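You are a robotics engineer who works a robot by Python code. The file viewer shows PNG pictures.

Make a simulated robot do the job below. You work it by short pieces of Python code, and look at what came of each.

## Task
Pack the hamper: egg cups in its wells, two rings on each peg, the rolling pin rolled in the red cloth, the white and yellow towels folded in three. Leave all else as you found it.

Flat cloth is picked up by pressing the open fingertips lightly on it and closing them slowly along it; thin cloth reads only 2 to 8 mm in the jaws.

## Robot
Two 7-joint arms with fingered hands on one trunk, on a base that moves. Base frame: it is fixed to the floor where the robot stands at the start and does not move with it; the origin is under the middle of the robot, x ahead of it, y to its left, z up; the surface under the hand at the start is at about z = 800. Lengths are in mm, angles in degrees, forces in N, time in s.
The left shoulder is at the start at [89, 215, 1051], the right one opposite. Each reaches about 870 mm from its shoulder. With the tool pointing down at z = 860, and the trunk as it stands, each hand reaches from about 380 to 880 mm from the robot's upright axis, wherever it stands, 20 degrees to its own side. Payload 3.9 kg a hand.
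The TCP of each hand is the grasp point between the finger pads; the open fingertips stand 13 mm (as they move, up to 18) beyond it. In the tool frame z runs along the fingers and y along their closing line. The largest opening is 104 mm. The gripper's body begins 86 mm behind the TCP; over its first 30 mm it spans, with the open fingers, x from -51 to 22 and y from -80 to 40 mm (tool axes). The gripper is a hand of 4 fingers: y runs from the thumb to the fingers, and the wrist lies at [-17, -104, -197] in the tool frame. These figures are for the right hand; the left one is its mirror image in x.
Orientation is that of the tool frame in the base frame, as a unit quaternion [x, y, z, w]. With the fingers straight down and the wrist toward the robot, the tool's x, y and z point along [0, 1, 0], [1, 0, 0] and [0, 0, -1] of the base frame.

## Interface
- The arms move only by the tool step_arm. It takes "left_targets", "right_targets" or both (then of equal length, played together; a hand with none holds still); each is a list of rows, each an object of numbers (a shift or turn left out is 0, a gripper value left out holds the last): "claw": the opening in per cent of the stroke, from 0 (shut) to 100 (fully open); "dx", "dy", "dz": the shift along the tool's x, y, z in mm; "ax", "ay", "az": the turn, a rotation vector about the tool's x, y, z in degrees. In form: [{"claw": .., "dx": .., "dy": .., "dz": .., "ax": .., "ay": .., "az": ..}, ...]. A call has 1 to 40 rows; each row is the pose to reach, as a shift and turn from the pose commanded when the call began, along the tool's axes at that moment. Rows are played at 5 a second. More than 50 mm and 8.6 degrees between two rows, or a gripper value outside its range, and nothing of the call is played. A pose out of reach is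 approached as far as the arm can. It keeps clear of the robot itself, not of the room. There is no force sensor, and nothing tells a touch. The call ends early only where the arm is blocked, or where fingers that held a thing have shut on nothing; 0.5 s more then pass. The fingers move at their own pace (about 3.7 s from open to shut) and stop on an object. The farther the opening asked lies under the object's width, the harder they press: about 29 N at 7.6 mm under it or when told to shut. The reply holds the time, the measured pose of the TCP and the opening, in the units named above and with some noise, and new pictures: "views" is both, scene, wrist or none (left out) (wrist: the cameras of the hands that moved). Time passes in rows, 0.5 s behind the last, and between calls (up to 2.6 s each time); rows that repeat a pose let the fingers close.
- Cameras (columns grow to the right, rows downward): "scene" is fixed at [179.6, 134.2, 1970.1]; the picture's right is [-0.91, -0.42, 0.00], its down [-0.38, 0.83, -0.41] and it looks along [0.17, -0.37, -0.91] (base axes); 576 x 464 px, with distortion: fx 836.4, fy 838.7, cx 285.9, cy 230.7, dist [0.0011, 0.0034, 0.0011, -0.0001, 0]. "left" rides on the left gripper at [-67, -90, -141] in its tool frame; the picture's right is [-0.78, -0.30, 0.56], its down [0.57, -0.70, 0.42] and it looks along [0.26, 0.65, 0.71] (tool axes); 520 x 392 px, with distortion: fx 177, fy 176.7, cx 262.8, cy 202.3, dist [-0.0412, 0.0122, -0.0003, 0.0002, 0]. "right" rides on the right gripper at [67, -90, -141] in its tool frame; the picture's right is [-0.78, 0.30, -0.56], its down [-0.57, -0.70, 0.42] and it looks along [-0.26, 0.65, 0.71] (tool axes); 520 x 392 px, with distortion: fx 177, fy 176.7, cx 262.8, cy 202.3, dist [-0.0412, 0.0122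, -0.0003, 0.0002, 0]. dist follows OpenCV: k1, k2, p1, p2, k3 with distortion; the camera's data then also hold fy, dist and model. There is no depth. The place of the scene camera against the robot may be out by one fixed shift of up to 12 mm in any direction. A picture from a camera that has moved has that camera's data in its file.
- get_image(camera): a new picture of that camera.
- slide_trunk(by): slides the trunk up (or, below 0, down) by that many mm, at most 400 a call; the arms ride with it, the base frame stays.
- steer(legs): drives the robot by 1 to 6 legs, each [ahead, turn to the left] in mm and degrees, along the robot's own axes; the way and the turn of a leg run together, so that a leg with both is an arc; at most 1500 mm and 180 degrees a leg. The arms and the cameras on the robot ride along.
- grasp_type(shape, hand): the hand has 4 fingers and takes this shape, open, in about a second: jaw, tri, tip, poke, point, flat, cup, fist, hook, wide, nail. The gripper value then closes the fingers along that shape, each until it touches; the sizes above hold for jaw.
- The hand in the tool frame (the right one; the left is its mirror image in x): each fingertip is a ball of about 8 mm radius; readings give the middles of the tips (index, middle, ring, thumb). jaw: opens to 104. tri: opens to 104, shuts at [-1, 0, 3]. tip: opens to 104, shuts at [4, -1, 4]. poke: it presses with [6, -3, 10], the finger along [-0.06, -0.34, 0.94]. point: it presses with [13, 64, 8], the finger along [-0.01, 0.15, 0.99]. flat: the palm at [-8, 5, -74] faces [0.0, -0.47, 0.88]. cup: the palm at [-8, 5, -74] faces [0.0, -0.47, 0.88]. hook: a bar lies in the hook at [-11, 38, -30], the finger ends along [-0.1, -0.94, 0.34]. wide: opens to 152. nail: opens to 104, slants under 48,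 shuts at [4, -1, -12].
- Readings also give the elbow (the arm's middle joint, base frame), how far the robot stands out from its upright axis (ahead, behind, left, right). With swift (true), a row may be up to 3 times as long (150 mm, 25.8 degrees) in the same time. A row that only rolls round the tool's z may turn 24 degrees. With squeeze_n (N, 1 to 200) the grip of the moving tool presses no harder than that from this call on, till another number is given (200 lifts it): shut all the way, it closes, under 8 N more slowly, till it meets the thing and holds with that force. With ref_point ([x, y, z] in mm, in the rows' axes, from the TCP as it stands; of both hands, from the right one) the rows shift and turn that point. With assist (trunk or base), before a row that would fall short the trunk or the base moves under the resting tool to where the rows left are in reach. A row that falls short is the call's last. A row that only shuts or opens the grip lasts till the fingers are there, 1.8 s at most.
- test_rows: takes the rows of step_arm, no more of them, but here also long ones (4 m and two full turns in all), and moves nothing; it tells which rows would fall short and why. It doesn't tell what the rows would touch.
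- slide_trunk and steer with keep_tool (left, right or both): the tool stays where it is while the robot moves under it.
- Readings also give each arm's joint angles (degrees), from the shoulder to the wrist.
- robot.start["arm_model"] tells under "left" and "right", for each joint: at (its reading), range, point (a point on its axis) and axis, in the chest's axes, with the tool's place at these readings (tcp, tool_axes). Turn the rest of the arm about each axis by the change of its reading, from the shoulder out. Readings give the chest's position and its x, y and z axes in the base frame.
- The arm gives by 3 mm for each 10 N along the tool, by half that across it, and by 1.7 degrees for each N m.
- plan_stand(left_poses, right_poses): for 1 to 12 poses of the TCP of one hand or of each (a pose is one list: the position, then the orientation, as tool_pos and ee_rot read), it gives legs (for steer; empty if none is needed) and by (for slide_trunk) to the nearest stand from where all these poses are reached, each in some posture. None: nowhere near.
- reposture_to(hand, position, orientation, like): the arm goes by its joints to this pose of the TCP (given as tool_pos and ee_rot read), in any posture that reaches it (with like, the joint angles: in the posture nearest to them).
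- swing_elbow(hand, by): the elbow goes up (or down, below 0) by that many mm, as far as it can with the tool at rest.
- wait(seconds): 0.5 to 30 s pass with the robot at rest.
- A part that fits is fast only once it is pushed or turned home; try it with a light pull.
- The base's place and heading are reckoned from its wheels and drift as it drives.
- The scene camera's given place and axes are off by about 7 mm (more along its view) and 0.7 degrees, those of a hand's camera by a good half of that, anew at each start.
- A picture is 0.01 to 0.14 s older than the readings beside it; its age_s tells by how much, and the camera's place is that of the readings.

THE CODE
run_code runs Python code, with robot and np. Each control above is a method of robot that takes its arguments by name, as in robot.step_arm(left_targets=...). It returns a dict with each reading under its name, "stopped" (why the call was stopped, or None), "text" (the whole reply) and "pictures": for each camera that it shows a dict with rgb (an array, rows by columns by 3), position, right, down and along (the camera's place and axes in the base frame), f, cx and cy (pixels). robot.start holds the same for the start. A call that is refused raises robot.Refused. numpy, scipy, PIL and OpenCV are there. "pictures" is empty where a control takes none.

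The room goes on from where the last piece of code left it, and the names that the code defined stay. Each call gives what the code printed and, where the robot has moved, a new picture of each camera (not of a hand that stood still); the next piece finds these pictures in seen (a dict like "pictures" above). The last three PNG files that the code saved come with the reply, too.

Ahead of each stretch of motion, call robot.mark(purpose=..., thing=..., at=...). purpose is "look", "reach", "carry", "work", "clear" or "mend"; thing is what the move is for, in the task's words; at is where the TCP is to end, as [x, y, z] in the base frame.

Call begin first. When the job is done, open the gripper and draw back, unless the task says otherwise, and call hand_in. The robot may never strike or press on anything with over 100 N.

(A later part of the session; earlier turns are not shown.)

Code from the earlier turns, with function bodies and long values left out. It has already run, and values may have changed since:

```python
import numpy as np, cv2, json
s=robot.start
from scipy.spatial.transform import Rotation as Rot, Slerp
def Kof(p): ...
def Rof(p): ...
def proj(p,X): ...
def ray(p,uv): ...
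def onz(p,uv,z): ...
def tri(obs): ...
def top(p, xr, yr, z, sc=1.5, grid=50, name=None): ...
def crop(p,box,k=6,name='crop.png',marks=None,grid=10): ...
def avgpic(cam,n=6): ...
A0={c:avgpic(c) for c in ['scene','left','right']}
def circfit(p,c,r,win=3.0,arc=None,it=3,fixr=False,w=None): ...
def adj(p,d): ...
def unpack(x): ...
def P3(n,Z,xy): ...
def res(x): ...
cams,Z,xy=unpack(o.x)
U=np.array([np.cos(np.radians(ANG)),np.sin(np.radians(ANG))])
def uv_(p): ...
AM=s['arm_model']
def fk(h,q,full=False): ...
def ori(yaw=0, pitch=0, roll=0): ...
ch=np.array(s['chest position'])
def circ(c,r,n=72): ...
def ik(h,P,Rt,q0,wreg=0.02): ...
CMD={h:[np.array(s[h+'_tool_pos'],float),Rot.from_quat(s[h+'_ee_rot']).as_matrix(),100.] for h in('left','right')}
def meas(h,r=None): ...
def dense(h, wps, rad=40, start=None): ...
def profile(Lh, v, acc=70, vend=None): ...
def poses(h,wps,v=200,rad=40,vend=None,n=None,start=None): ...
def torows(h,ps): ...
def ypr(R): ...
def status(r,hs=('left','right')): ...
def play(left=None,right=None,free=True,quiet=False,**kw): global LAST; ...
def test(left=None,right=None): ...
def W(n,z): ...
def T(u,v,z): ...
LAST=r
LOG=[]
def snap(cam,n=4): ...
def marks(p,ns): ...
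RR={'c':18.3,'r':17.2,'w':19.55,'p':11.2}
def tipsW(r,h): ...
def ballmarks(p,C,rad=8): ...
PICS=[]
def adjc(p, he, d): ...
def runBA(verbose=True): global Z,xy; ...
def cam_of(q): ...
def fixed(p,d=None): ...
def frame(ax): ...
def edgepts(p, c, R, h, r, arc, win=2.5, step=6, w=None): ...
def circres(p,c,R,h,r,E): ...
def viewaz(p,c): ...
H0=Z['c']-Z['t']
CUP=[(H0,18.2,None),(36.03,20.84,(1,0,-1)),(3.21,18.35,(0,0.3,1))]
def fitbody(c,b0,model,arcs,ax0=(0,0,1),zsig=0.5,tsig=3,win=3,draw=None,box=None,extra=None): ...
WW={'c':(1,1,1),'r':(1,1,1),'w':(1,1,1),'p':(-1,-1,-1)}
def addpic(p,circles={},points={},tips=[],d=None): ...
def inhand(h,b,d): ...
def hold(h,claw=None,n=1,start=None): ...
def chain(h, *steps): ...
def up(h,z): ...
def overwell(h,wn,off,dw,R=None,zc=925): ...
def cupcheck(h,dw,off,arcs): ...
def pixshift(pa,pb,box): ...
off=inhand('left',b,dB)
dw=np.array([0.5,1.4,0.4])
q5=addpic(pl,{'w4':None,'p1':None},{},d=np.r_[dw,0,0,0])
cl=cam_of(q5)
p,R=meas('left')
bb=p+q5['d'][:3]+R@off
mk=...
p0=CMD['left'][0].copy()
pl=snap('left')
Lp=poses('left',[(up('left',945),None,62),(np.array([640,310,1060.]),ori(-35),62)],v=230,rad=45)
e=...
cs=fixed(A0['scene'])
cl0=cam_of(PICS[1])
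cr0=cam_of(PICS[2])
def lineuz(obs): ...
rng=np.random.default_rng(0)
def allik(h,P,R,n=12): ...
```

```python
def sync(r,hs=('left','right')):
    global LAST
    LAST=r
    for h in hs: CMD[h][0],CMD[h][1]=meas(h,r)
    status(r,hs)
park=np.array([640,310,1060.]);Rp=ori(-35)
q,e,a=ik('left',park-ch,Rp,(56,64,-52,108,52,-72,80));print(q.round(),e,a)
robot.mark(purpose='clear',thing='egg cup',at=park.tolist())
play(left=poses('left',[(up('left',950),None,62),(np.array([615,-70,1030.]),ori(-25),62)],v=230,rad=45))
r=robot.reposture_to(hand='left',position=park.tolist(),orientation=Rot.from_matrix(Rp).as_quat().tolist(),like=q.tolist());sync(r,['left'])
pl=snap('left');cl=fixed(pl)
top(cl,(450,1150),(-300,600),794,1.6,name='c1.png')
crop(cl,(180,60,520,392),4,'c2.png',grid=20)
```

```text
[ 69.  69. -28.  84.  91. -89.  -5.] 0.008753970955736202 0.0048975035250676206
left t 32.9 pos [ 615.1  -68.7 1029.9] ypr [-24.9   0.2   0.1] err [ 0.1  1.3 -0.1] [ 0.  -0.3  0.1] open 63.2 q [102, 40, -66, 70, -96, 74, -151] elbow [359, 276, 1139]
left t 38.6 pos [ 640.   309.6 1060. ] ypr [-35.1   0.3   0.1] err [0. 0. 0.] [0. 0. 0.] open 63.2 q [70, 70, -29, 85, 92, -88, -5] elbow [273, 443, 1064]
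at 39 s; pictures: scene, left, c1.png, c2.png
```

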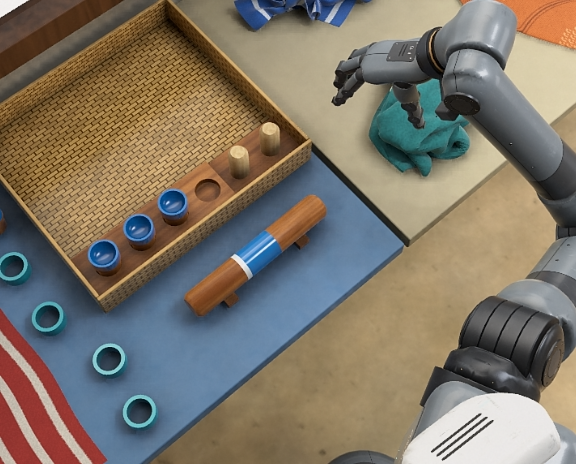

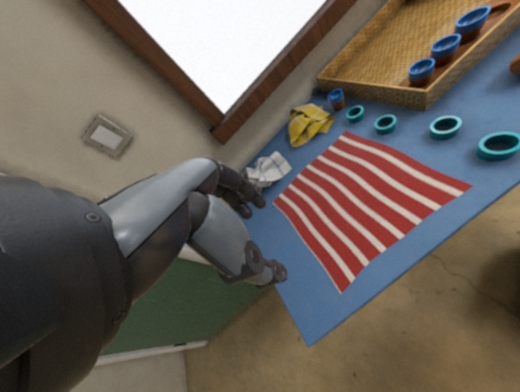

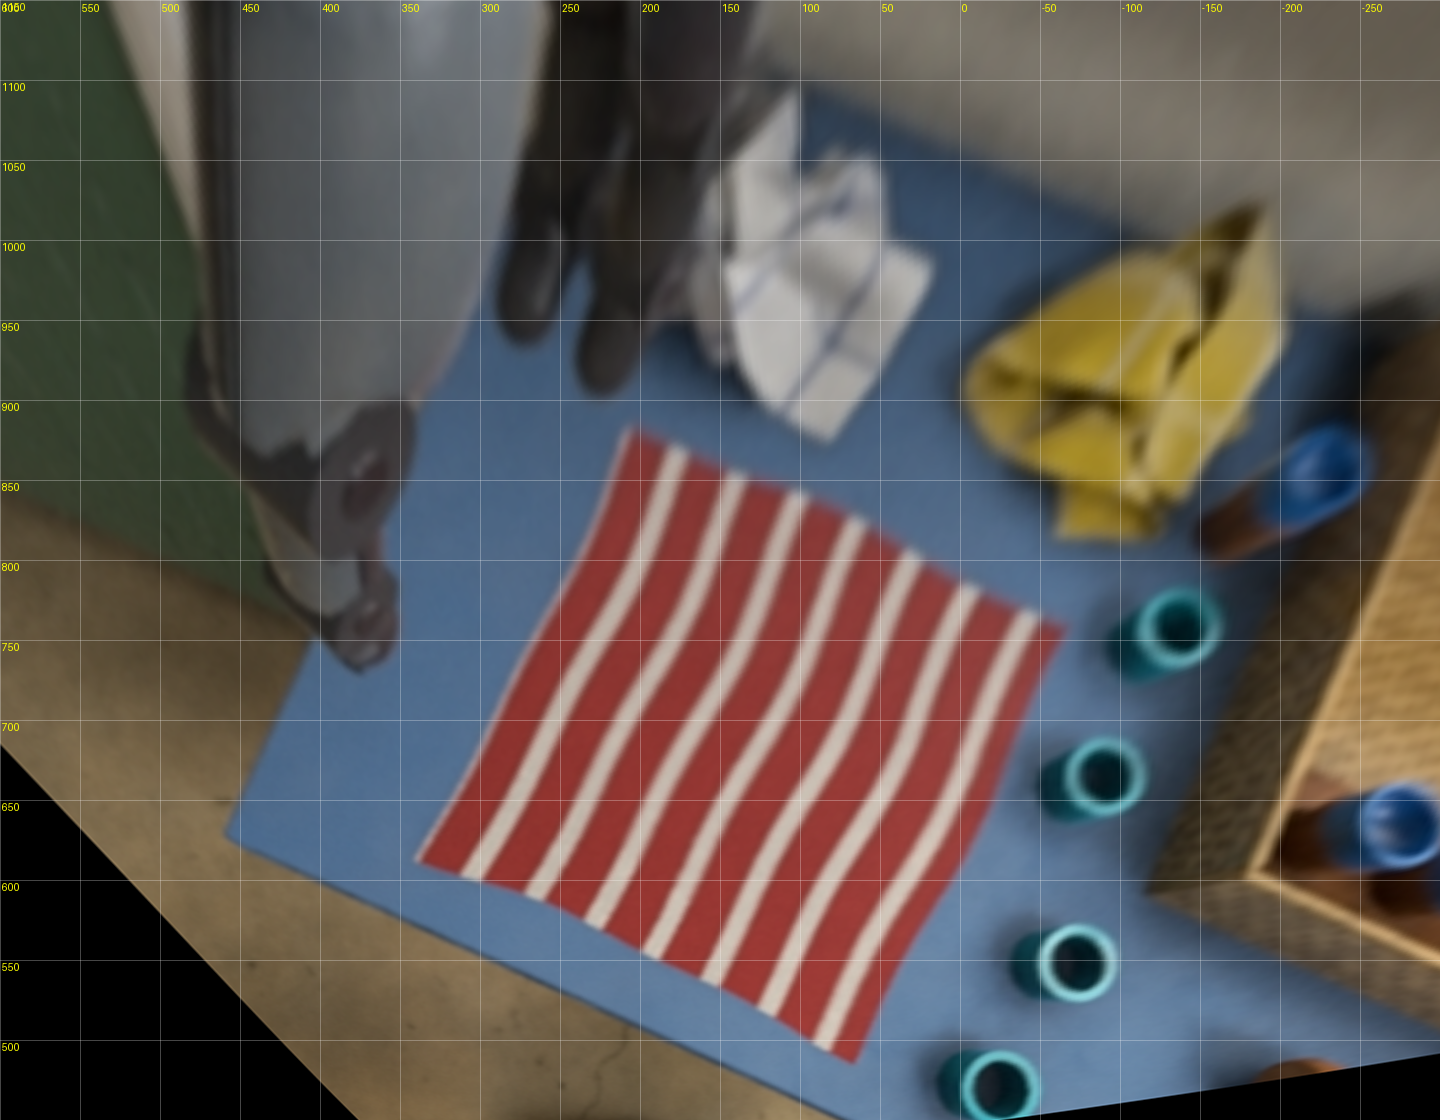

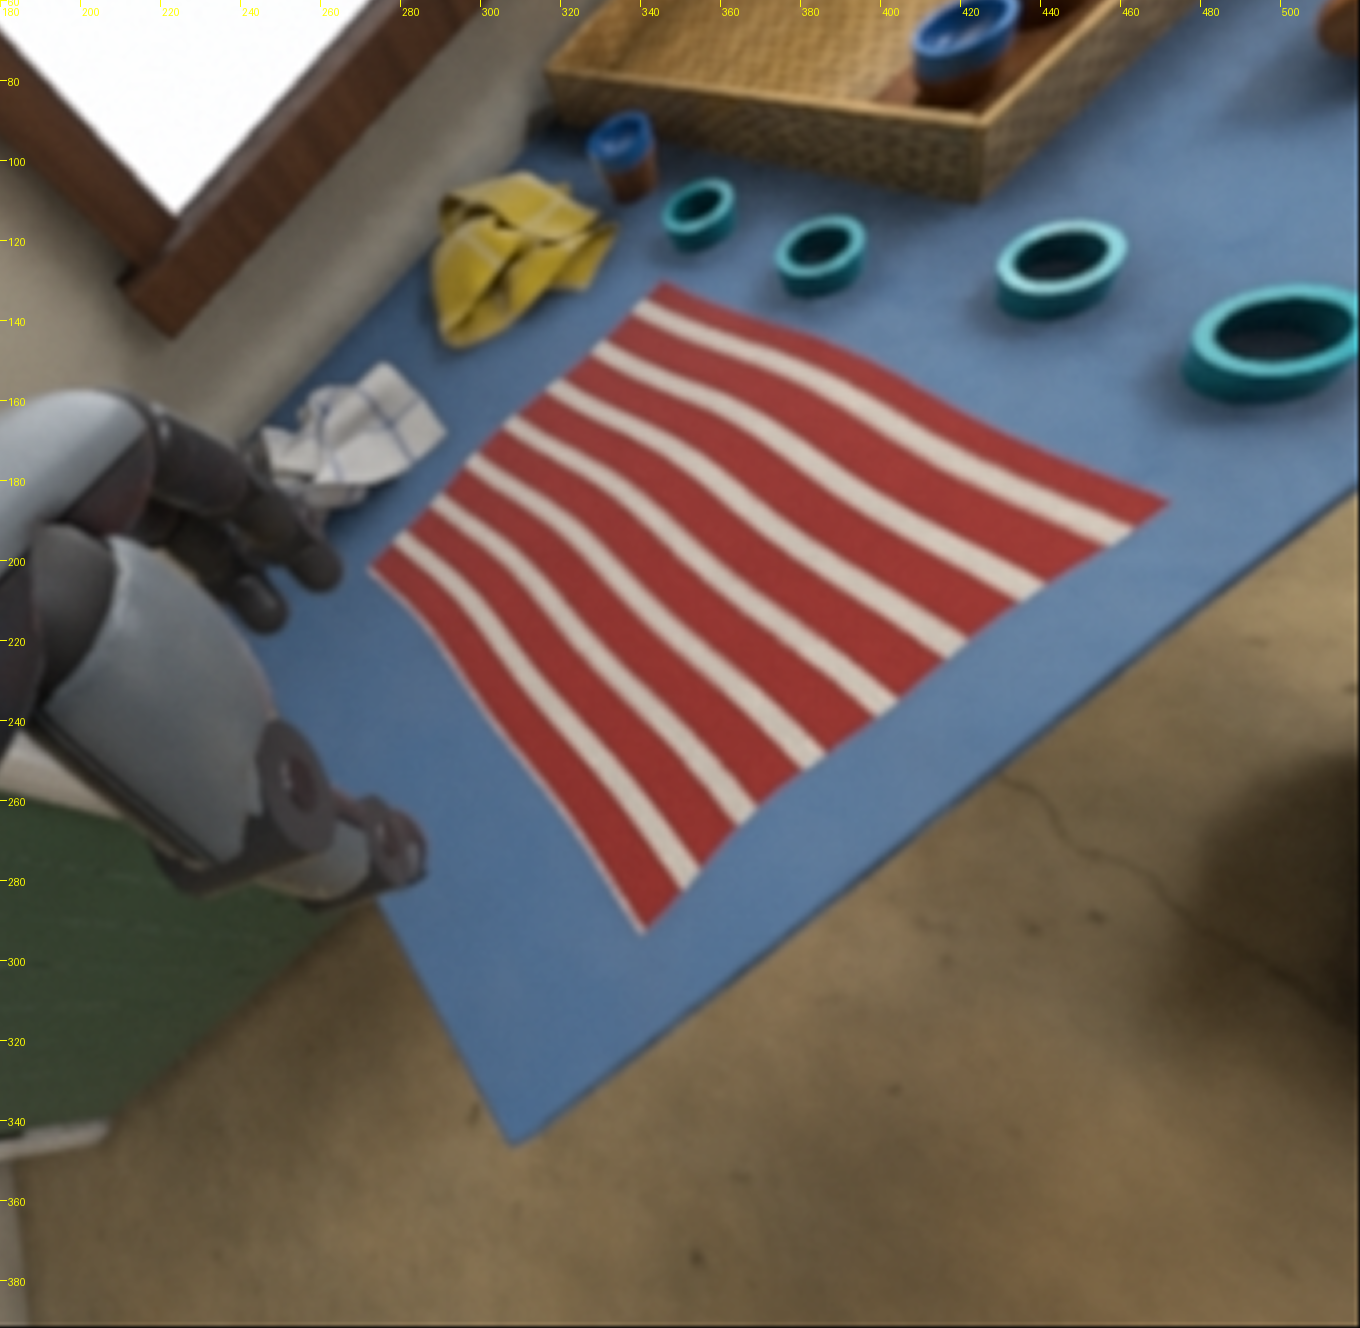

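```python
q6=addpic(pl,{'r1':{'uv':(500,141)},'r2':None,'r3':None,'r4':None,'cD':None},{'TL':(308.3,346.5),'red0':(472.5,185.3),'red1':(345.3,130),'FLt':(427,90.8),'BLt':(316,77.5),'FLb':(424.5,110.3)});runBA(False);print(q6['d'],xy['cD'])
robot.mark(purpose='reach',thing='egg cup',at=W('cD',838).tolist())
r=robot.grasp_type(shape='tri',hand='right');LAST=r
r=play(right=poses('right',[(W('cD',940)+[-60,-40,10],ori(5),66),(W('cD',882),None,66)],v=230,rad=50,vend=80))
pr=snap('right');cr=fixed(pr)
crop(cr,(60,40,400,380),4,'c1.png',marks=marks(cr,['cD','r4','r3','r2'])+list(proj(cr,[P3(n,Z,xy) for n in('BLt','FLt','red1')]))+ballmarks(cr,tipsW(r,'right')))
```

```text
r1 [1.8 1.1] r 16.55 e 0.11 60
  r2 [1.7 1.7] r 16.4 e 0.31 72
  r3 [1.1 3.4] r 15.69 e 0.3 72
  r4 [1.4 3.7] r 15.43 e 0.35 72
  cD [114.9  49.8] r 140.18 e 0.48 19
[-0.07143    -0.30125857  0.59454458 -0.02160955 -0.0149543  -0.22347231] [ 873.79146138 -111.96387885]
right t 43.8 pos [ 831.  -143.6  931.5] ypr [ 4.8  0.3 -0. ] err [-42.8 -31.6  49.5] [ 0.  -0.3 -0.2] open 69.0 q [94, 19, -64, 19, 74, -61, 16] elbow [378, -191, 1077]
at 44 s; pictures: scene, right, c1.png
```

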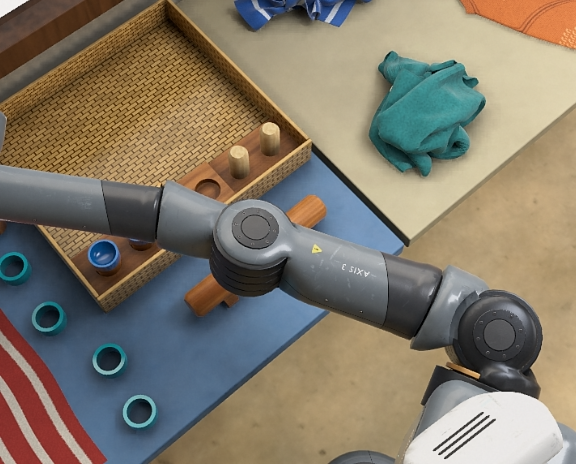

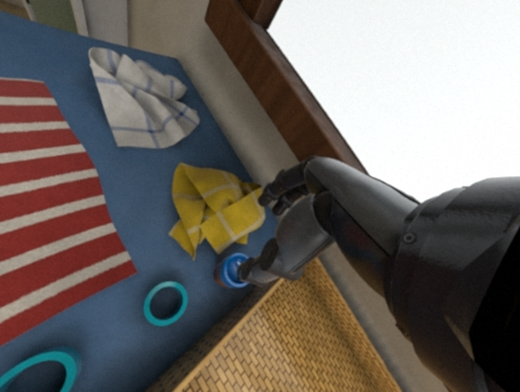

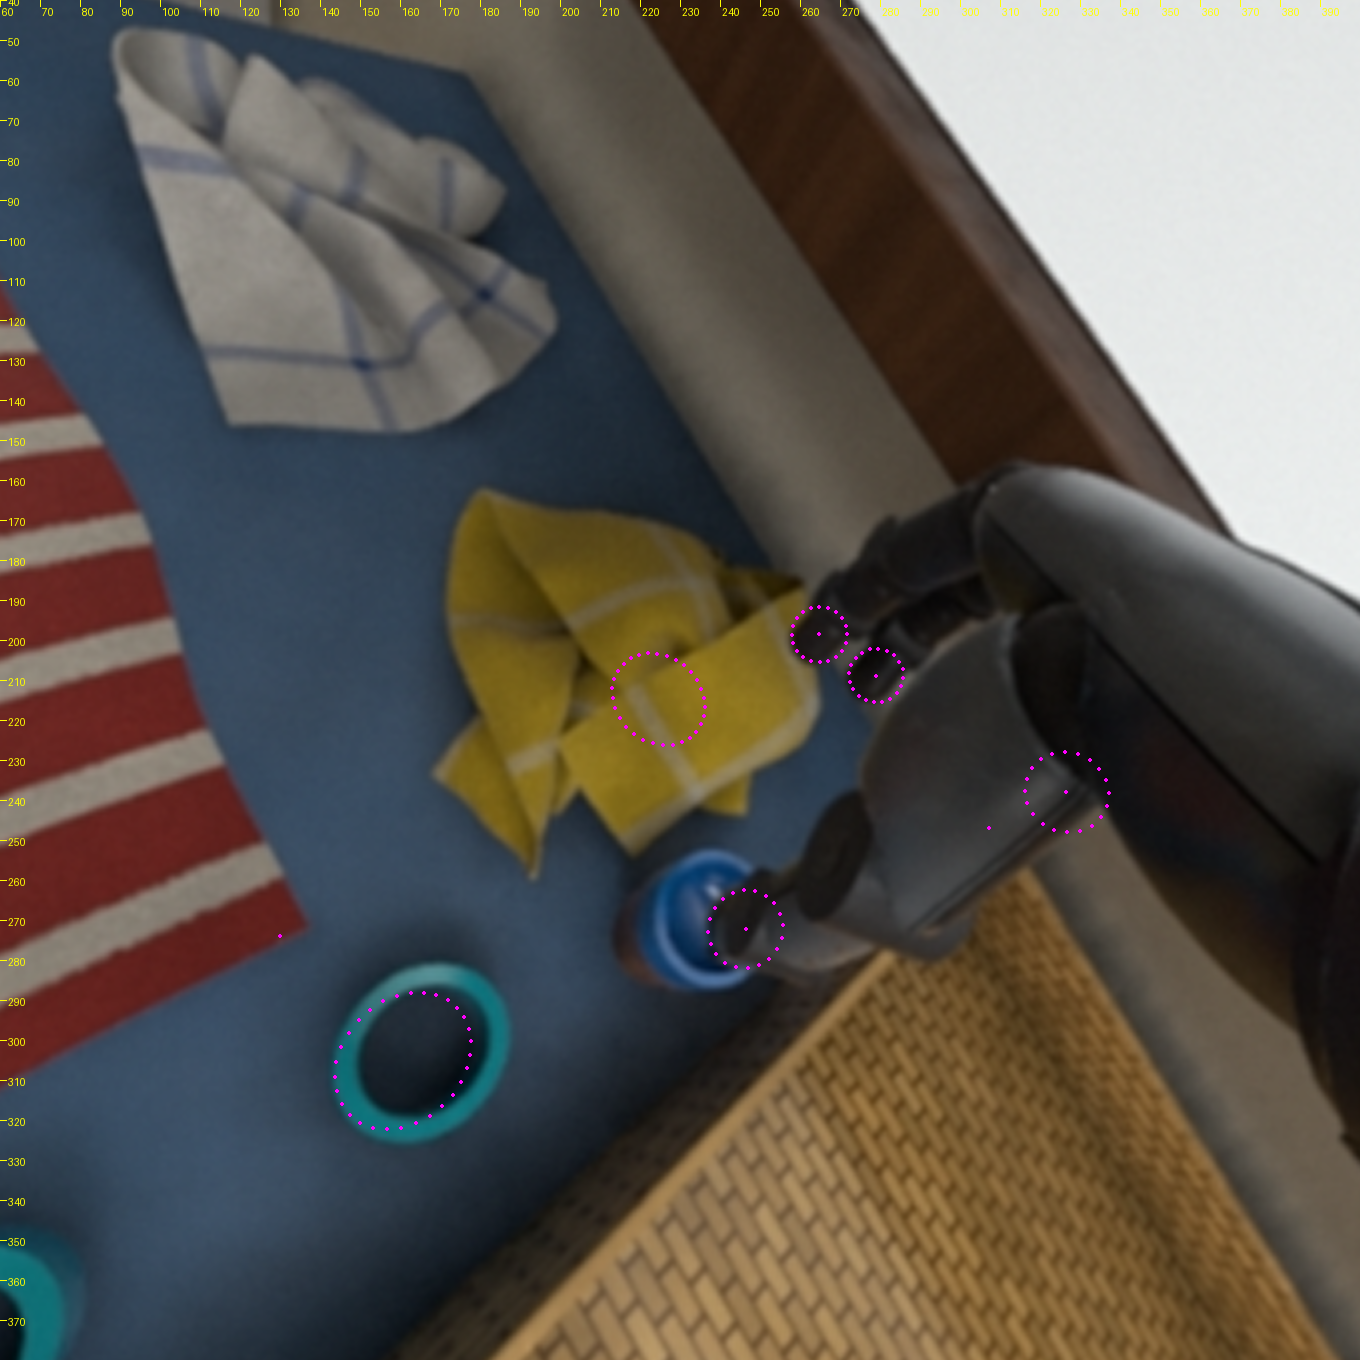

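```python
print(LAST['text'][:1500])
q6['obs']=[o_ for o_ in q6['obs'] if o_[0]!='cD'];xy['cD']=np.array([816.,-164.]);runBA(False);print(xy['cD'])
_addpic=addpic
def addpic(p,circles={},points={},tips=[],d=None):
    c=fixed(p,d);ob=[]
    for n,a in circles.items():
        a=a or {};c0=W(n,Z[n[0]]) if 'uv' not in a else onz(c,a['uv'],Z[n[0]])[0]
        try: c2,r_,e,k=circfit(c,c0,RR[n[0]],win=a.get('win',2.5),arc=a.get('arc'),fixr='arc' in a,w=WW[n[0]])
        except Exception as ex: print(n,'no fit');continue
        good=abs(r_/RR[n[0]]-1)<0.12 and np.linalg.norm(c2-c0)<7 and e<0.4
        print(' ',n,(c2[:2]-xy[n]).round(1),'r',round(r_,2),'e',round(e,2),k,'' if good else 'DROPPED')
        if good: ob.append((n,proj(c,c2)[0],0.5 if n[0]=='p' or 'arc' in a else 0.2))
    ob+=[(n,np.array(u,float),0.7) for n,u in points.items()]
    PICS.append(dict(p=p,cam=p['cam'],obs=ob,tips=tips))
    if p['cam']!='scene': PICS[-1]['d']=np.zeros(6) if d is None else np.array(d)
    return PICS[-1]
crop(fixed(pr),(200,170,320,300),10,'c1.png',marks=ballmarks(pr,tipsW(LAST,'right')))
crop(fixed(pr),(0,0,520,392),3,'c2.png',grid=20)
```

```text
time_s: 43.8
left_tool_pos: [640.5, 309.2, 1059.7]
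left_ee_rot: [0.887, 0.461, 0.002, 0.002]
left_opening: 63.2
left_shape: tri
left_fingertips: [[-8.8, 40.4, 3.2], [11.0, 40.2, 3.7], [30.0, -6.2, -54.0], [-0.2, -41.2, 2.9]]
left_joint angles: [69.2, 70.1, -28.6, 85.0, 92.0, -87.5, -4.6]
left_elbow: [272.0, 443.1, 1065.0]
right_tool_pos: [831.0, -143.6, 931.5]
right_ee_rot: [0.677, 0.736, 0.002, 0.002]
right_opening: 69.0
right_shape: tri
right_fingertips: [[10.8, 41.5, 4.2], [-10.9, 42.0, 4.2], [-29.7, -7.2, -54.1], [0.4, -42.9, 2.5]]
right_joint angles: [94.4, 19.3, -64.2, 19.4, 73.8, -61.3, 15.6]
right_elbow: [377.9, -190.8, 1077.2]
right hand out of reach, approached as far as the arm can: row 16 (row 16: the arm is stretched; short by 24.0 mm and 0.0 degrees)
right joints allow a turn about the tool's z of: [10.0, 0.0]
trunk travel left (down, up): [-477.0, 463.0]
robot x, y, heading: [-1.3, -3.3, 0.1]
stands out: [900.0, 240.0, 520.0, 290.0]
chest position: [0.2, 0.0, 1026.7]
chest axes: [[1.0, -0.0003, -0.0004], [0.0003, 1.0, 0.0002], [0.0004, -0.0002, 1.0]]
[ 815.45666494 -165.82540123]
at 44 s; pictures: c1.png, c2.png
```

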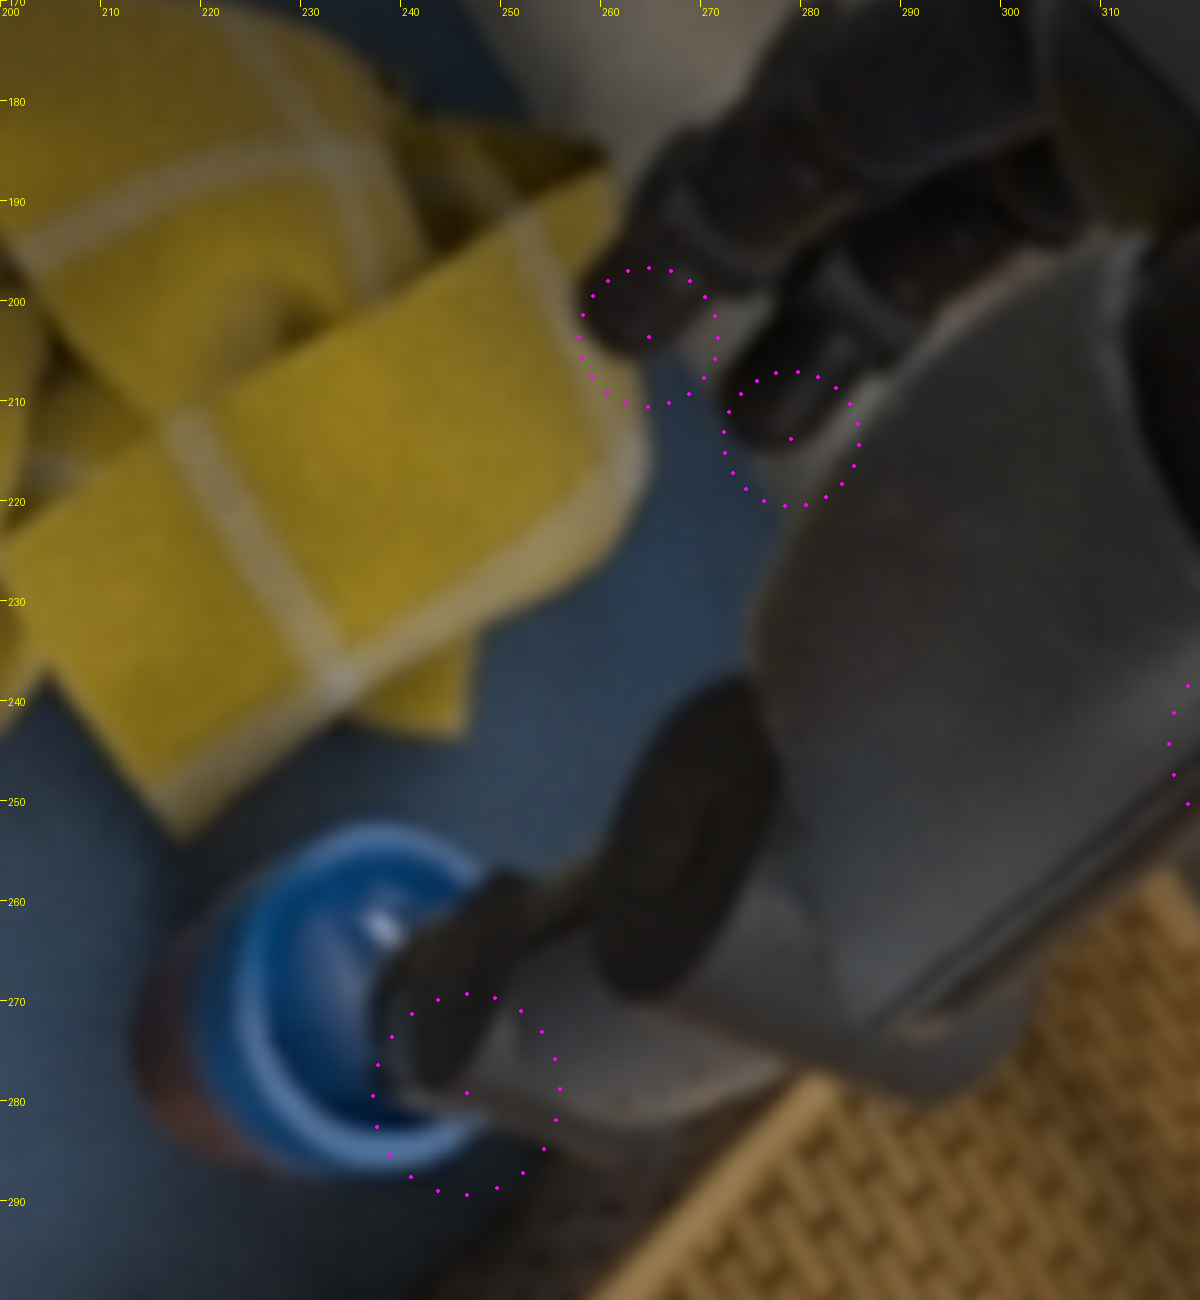

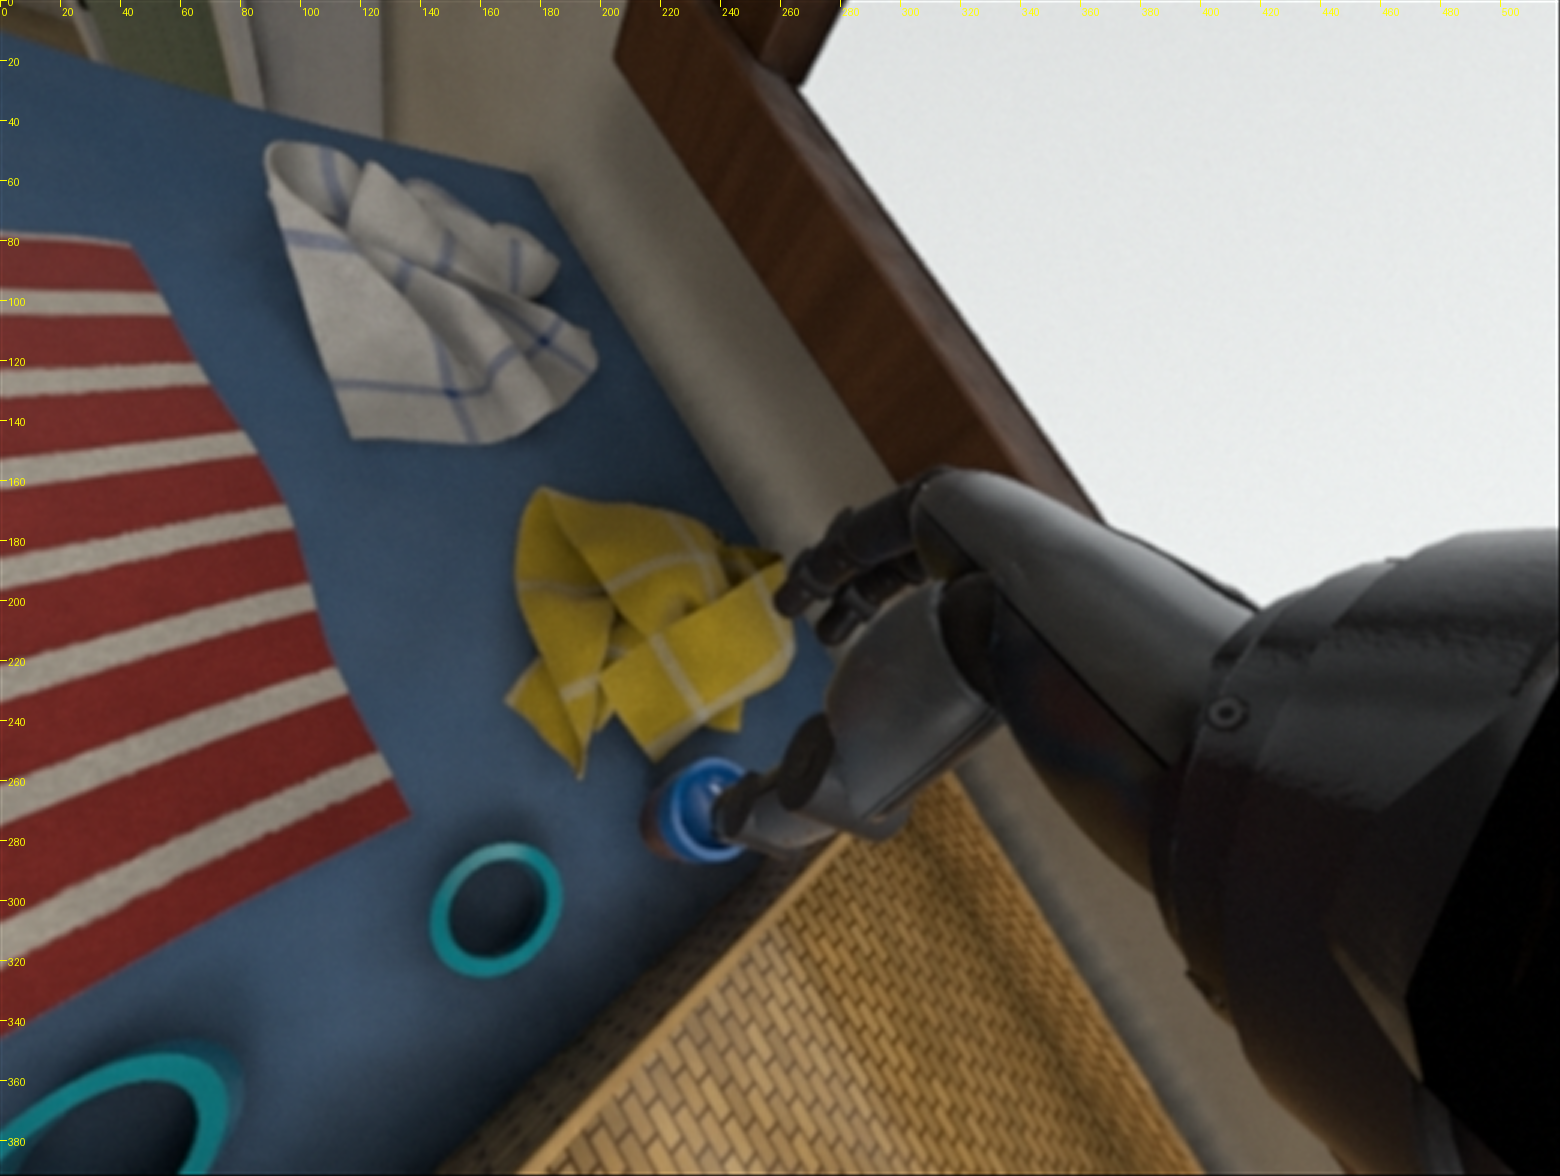

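```python
_play=play
def play(left=None,right=None,free=True,quiet=False,**kw):
    global LAST
    pl_={h:list(x) for h,x in(('left',left),('right',right)) if x}
    n=max(len(x) for x in pl_.values())
    for h in pl_: pl_[h]+=[pl_[h][-1]]*(n-len(pl_[h]))
    for i in range(0,n,40):
        part={h:x[i:i+40] for h,x in pl_.items()}
        r=robot.step_arm(**{h+'_targets':torows(h,x) for h,x in part.items()},**kw);LAST=r
        for h,x in part.items(): CMD[h]=[x[-1][0].copy(),x[-1][1].copy(),x[-1][2]]
        known=('time_s','left_','right_','trunk travel','robot x','stands out','chest ')
        odd=[l for l in r['text'].split('\n') if l.strip() and not l.startswith(known)]
        if odd: print('NOTE',odd)
        if r['stopped'] or any('out of reach' in l or 'short by' in l for l in odd):
            status(r,pl_)
            for h in pl_: CMD[h][0],CMD[h][1]=meas(h,r)
            raise RuntimeError('stopped: '+str(r['stopped']))
    if not quiet: status(r,pl_)
    if free:
        for h in pl_:
            p,R=meas(h,r);e=p-CMD[h][0];a=Rot.from_matrix(R@CMD[h][1].T).as_rotvec()
            if np.linalg.norm(e)<4 and np.linalg.norm(a)<0.03:
                CMD[h][0]=CMD[h][0]+0.5*e;CMD[h][1]=Rot.from_rotvec(0.2*a).as_matrix()@CMD[h][1]
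    return r
CMD['right'][0],CMD['right'][1]=meas('right')
q7=addpic(pr,{'r4':{'uv':(165.5,303)},'cD':{'uv':(238.5,269.5),'arc':(0,215)}},{'red1':(137,271.5),'BLt':(315,256.5)},tips=[(LAST['right_fingertips'][0],(263.2,200.5),0.8),(LAST['right_fingertips'][1],(277.2,210.1),0.8)])
runBA();print(xy['cD'],xy['r4'])
cr=cam_of(q7);crop(cr,(120,220,340,340),6,'c1.png',marks=marks(cr,['cD','r4']))
```

```text
r4 [ 4.7 -2.6] r 17.2 e 0.08 72 
  cD [ 4.  -3.8] r 18.3 e 0.11 54 
0 scene [0. 0. 0. 0. 0. 0.] max 0.81 []
1 left [-1.18 -2.74  0.71 -0.05 -0.09  0.09] max 0.73 []
2 right [-3.26 -2.28 -1.39 -0.03  0.14 -0.08] max 1.48 [('FRt', array([-0.2, -1.5]))]
3 left [ 1.58 -0.06 -0.38  0.11 -0.   -0.23] max 2.12 [('cA', array([-0.1, -0.6])), ('FRb', array([-0.6,  1.5])), ('TC', array([-0. , -2.1]))]
  tips [[0.5, 0.0], [0.5, 0.6]]
4 scene [0. 0. 0. 0. 0. 0.] max 0.09 []
5 left [ 0.92  0.53  0.75  0.03  0.01 -0.05] max 1.05 []
6 left [ 1.07  0.5   0.57 -0.03  0.    0.02] max 0.04 []
7 left [ 0.72  0.61  0.52 -0.02 -0.03 -0.02] max 0.09 []
8 left [ 0.6  -0.1   1.02 -0.07 -0.13 -0.14] max 0.97 []
9 right [-3.33  2.77 -1.67  0.09  0.13  0.82] max 7.83 [('BLt', array([-4.8, -7.8]))]
  tips [[0.4, -0.5], [0.5, 0.1]]
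{'scene': [-4.27, 1.81, 8.07, 0.08, -0.09, -0.05], 'left': [0.63, 2.33, -1.14, 0.41, 0.09, 0.39], 'right': [2.45, 3.17, -1.8, -0.3, -0.27, -0.2]} {'c': 845.8, 'r': 816.0, 'w': 825.7, 'p': 872.0, 'h': 849.1, 't': 794.2} 55.1
[ 817.22039945 -167.03126874] [ 746.4698053  -117.52076165]
at 44 s; pictures: c1.png
```

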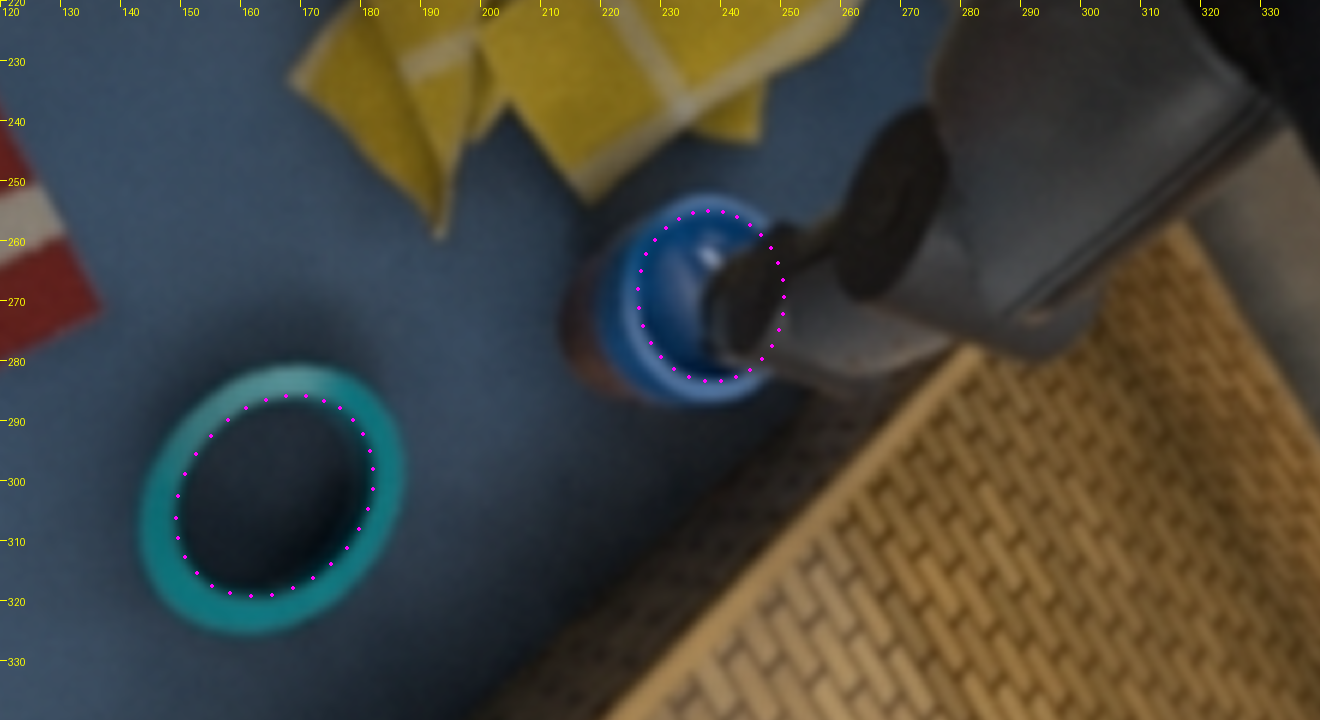

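```python
q7['obs']=[o_ for o_ in q7['obs'] if o_[0]!='BLt'];runBA();print(xy['cD'],xy['r4'])
dR=q7['d'][:3].copy();g=W('cD',Z['c']-7)-dR;print(g)
assert np.linalg.norm(g[:2]-[819,-168])<8
robot.mark(purpose='reach',thing='egg cup',at=g.tolist())
r=play(right=poses('right',[(g+[0,0,45],ori(5),64),(g+[0,0,22],None,62)],v=140,rad=20,vend=80))
pr=snap('right');cr=fixed(pr,q7['d']);crop(cr,(120,180,340,340),6,'c1.png',marks=marks(cr,['cD','r4'])+ballmarks(fixed(pr),tipsW(r,'right')))
```

```text
0 scene [0. 0. 0. 0. 0. 0.] max 1.08 []
1 left [-1.07 -2.75  0.57 -0.05 -0.08  0.08] max 0.7 []
2 right [-2.83 -2.5  -1.63  0.02  0.18  0.03] max 1.33 []
3 left [ 1.57 -0.08 -0.3   0.11 -0.   -0.22] max 1.95 [('cA', array([-0.1, -0.7])), ('TC', array([-0. , -1.9]))]
  tips [[0.4, -0.0], [0.5, 0.5]]
4 scene [0. 0. 0. 0. 0. 0.] max 0.09 []
5 left [ 0.98  0.58  0.67  0.02  0.03 -0.04] max 0.82 []
6 left [ 1.07  0.56  0.51 -0.03  0.01  0.03] max 0.04 []
7 left [ 0.69  0.66  0.46 -0.02 -0.03 -0.02] max 0.08 []
8 left [ 0.43  0.    1.   -0.06 -0.14 -0.15] max 1.05 []
9 right [-3.61  2.12 -1.03  0.03  0.08  0.11] max 0.38 []
  tips [[0.3, -0.5], [0.5, 0.1]]
{'scene': [-4.92, 1.63, 8.0, 0.07, -0.06, -0.09], 'left': [0.6, 2.21, -0.94, 0.36, 0.1, 0.38], 'right': [2.22, 2.96, -2.16, -0.36, -0.19, -0.17]} {'c': 845.7, 'r': 815.6, 'w': 825.5, 'p': 871.8, 'h': 848.4, 't': 793.8} 35.9
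[ 816.85189257 -167.24254548] [ 746.50397253 -117.33112245]
[ 820.46242693 -169.3624608   839.77119934]
NOTE ["right joints allow a turn about the tool's z of: [40.0, -20.0]"]
right t 45.4 pos [ 820.4 -169.4  861.2] ypr [ 4.9  0.2 -0. ] err [-0.1 -0.  -0.6] [ 0.  -0.2 -0.1] open 65.5 q [79, 30, -56, 44, 60, -61, 25] elbow [375, -270, 1015]
at 45 s; pictures: scene, right, c1.png
```

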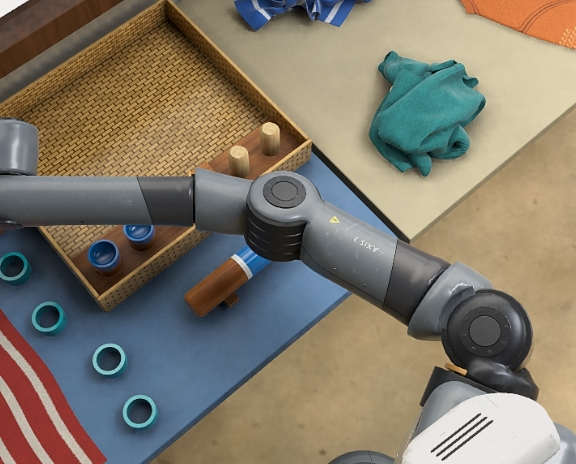

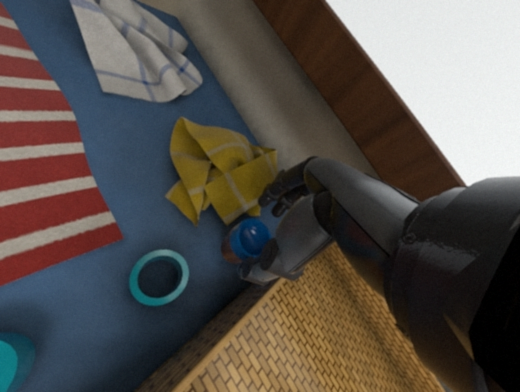

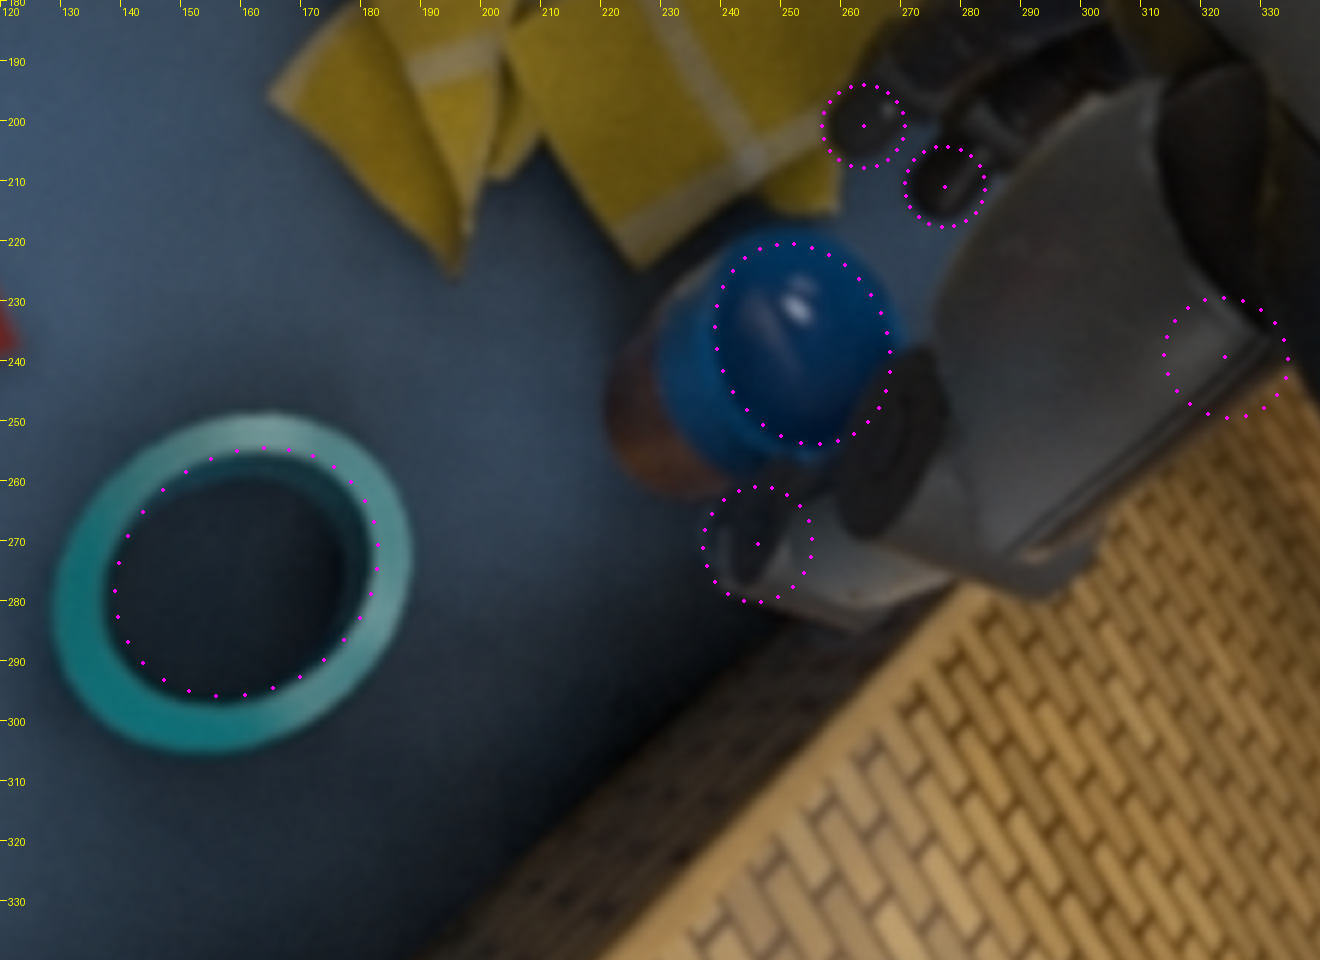

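```python
ca,cb=cam_of(q7),fixed(pr,q7['d'])
for a_,b_ in [((218,254),(226.5,225)),((234,238),(245,207)),((246.5,243.5),(259.5,215.5)),((193.3,260),(195.7,226.5)),((168,233.5),(164.5,196))]:
    X,e=tri([(ca,a_),(cb,b_)]);print(X.round(0),uv_(X).round(0),np.round(e,1))
print(tipsW(LAST,'right')+dR-[0,0,22])
```

```text
[ 836. -143.  795.] [820. 219.] [0. 0.]
[ 869. -148.  809.] [851. 228.] [0.3 0.3]
[ 878. -174.  803.] [870. 208.] [0.1 0.1]
[ 802. -114.  813.] [776. 232.] [0.7 0.7]
[818. -64. 794.] [770. 284.] [0.7 0.7]
[[ 855.99729459 -153.95200431  834.47885978]
 [ 858.10709445 -174.84797191  834.08227068]
 [ 812.02297342 -197.49668484  892.249526  ]
 [ 776.94635538 -170.72695639  835.25345152]]
at 45 s; pictures: none, as the robot has not moved
```

```python
r=play(right=chain('right',('go',[(g+[0,0,-0.5],None,60)],dict(v=70)),('claw',60),('claw',0)),squeeze_n=10);print(r['right_fingertips'])
pr=snap('right',8);cr=fixed(pr,q7['d']);print(viewaz(cr,W('cD',800)))
b,ax=fitbody(cr,W('cD',Z['t'])+[2,0,0],CUP,[[(-40,150)],[(75,150)],[(65,170)]],draw='c1.png',box=(200,190,300,280),win=3.5)
off=inhand('right',b,dR);print(off)
```

```text
NOTE ["right joints allow a turn about the tool's z of: [40.0, -20.0]"]
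right t 48.7 pos [ 820.2 -169.1  839. ] ypr [ 4.9  0.2 -0. ] err [-0.3  0.3 -0.3] [ 0.  -0.1 -0. ] open 33.5 q [77, 30, -56, 44, 59, -60, 26] elbow [374, -270, 1005]
[[9.2, 24.2, 4.7], [-11.0, 21.1, 3.6], [-29.7, -7.1, -58.8], [-1.1, -28.5, 3.3]]
150.2139721692994
base [ 821.7 -166.9  793.6] tilt [-0.6  0.4] sd [0.7 0.4 0.6 0.9 0.6] med 0.22 [38, 18, 23]
[-0.39538993  5.00486728 44.36822253]
at 49 s; pictures: scene, right, c1.png
```

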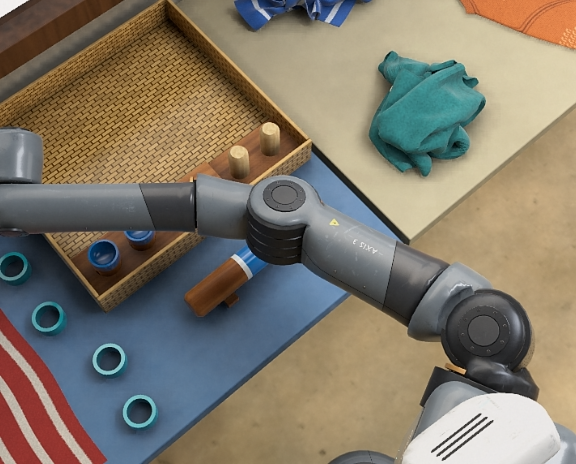

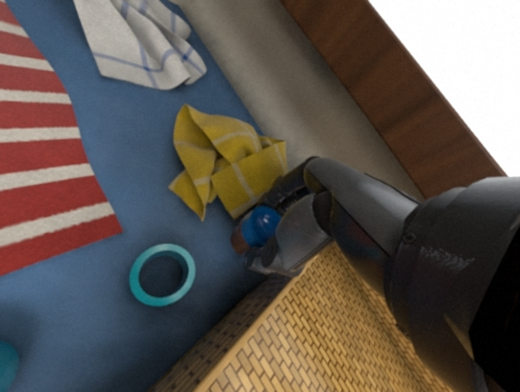

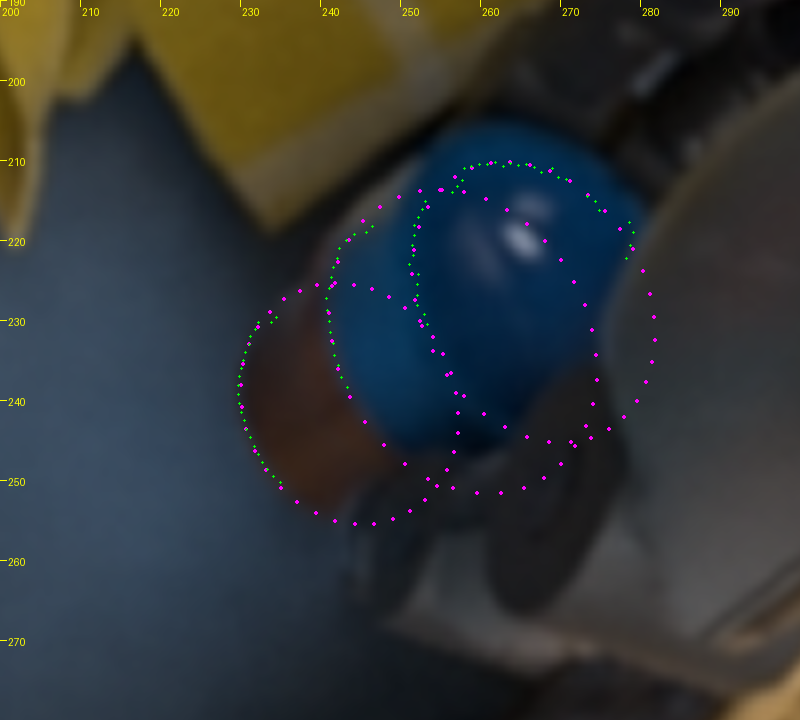

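```python
dw=np.array([-2.5,0,-1.0])
P_=overwell('right','w4',off,dw,R=ori(-5),zc=935);rt=test(right=P_);assert rt.get('every row is in reach') is not None or 'every row' in rt['text']
r=play(right=P_)
pr=snap('right');cr=fixed(pr,np.r_[dw,0,0,0]);p,R=meas('right');bb=p+dw+R@off;mk=[]
for h,r_,w in CUP: mk+=list(proj(cr,bb+circ([0,0,h],r_,36)))
for n in('w1','w2','w3'): mk+=list(proj(cr,circ(W(n,Z['w']-10+H0),18.2,30)))
crop(cr,(0,0,400,392),4,'c1.png',marks=mk+marks(cr,['w4','p1','p2','r1','r2','r3'])+list(proj(cr,[P3(n,Z,xy) for n in('TC','FRt','BRt','FRb','FLt','BLt')])))
```

```text
every row is in reach
right fingertips at the last pose, as now bent (base frame): [[560.0, -338.0, 872.0], [555.0, -358.0, 872.0], [526.0, -374.0, 935.0], [506.0, -343.0, 873.0]]
NOTE ["right joints allow a turn about the tool's z of: [120.0, -210.0]"]
right t 52.0 pos [ 534.6 -344.6  876.2] ypr [-5.1 -0.4  0.1] err [-0.5  0.1  0.3] [ 0.1  0.4 -0.1] open 32.8 q [27, 106, -29, 129, 71, -54, 56] elbow [112, -500, 1106]
at 52 s; pictures: scene, right, c1.png
```

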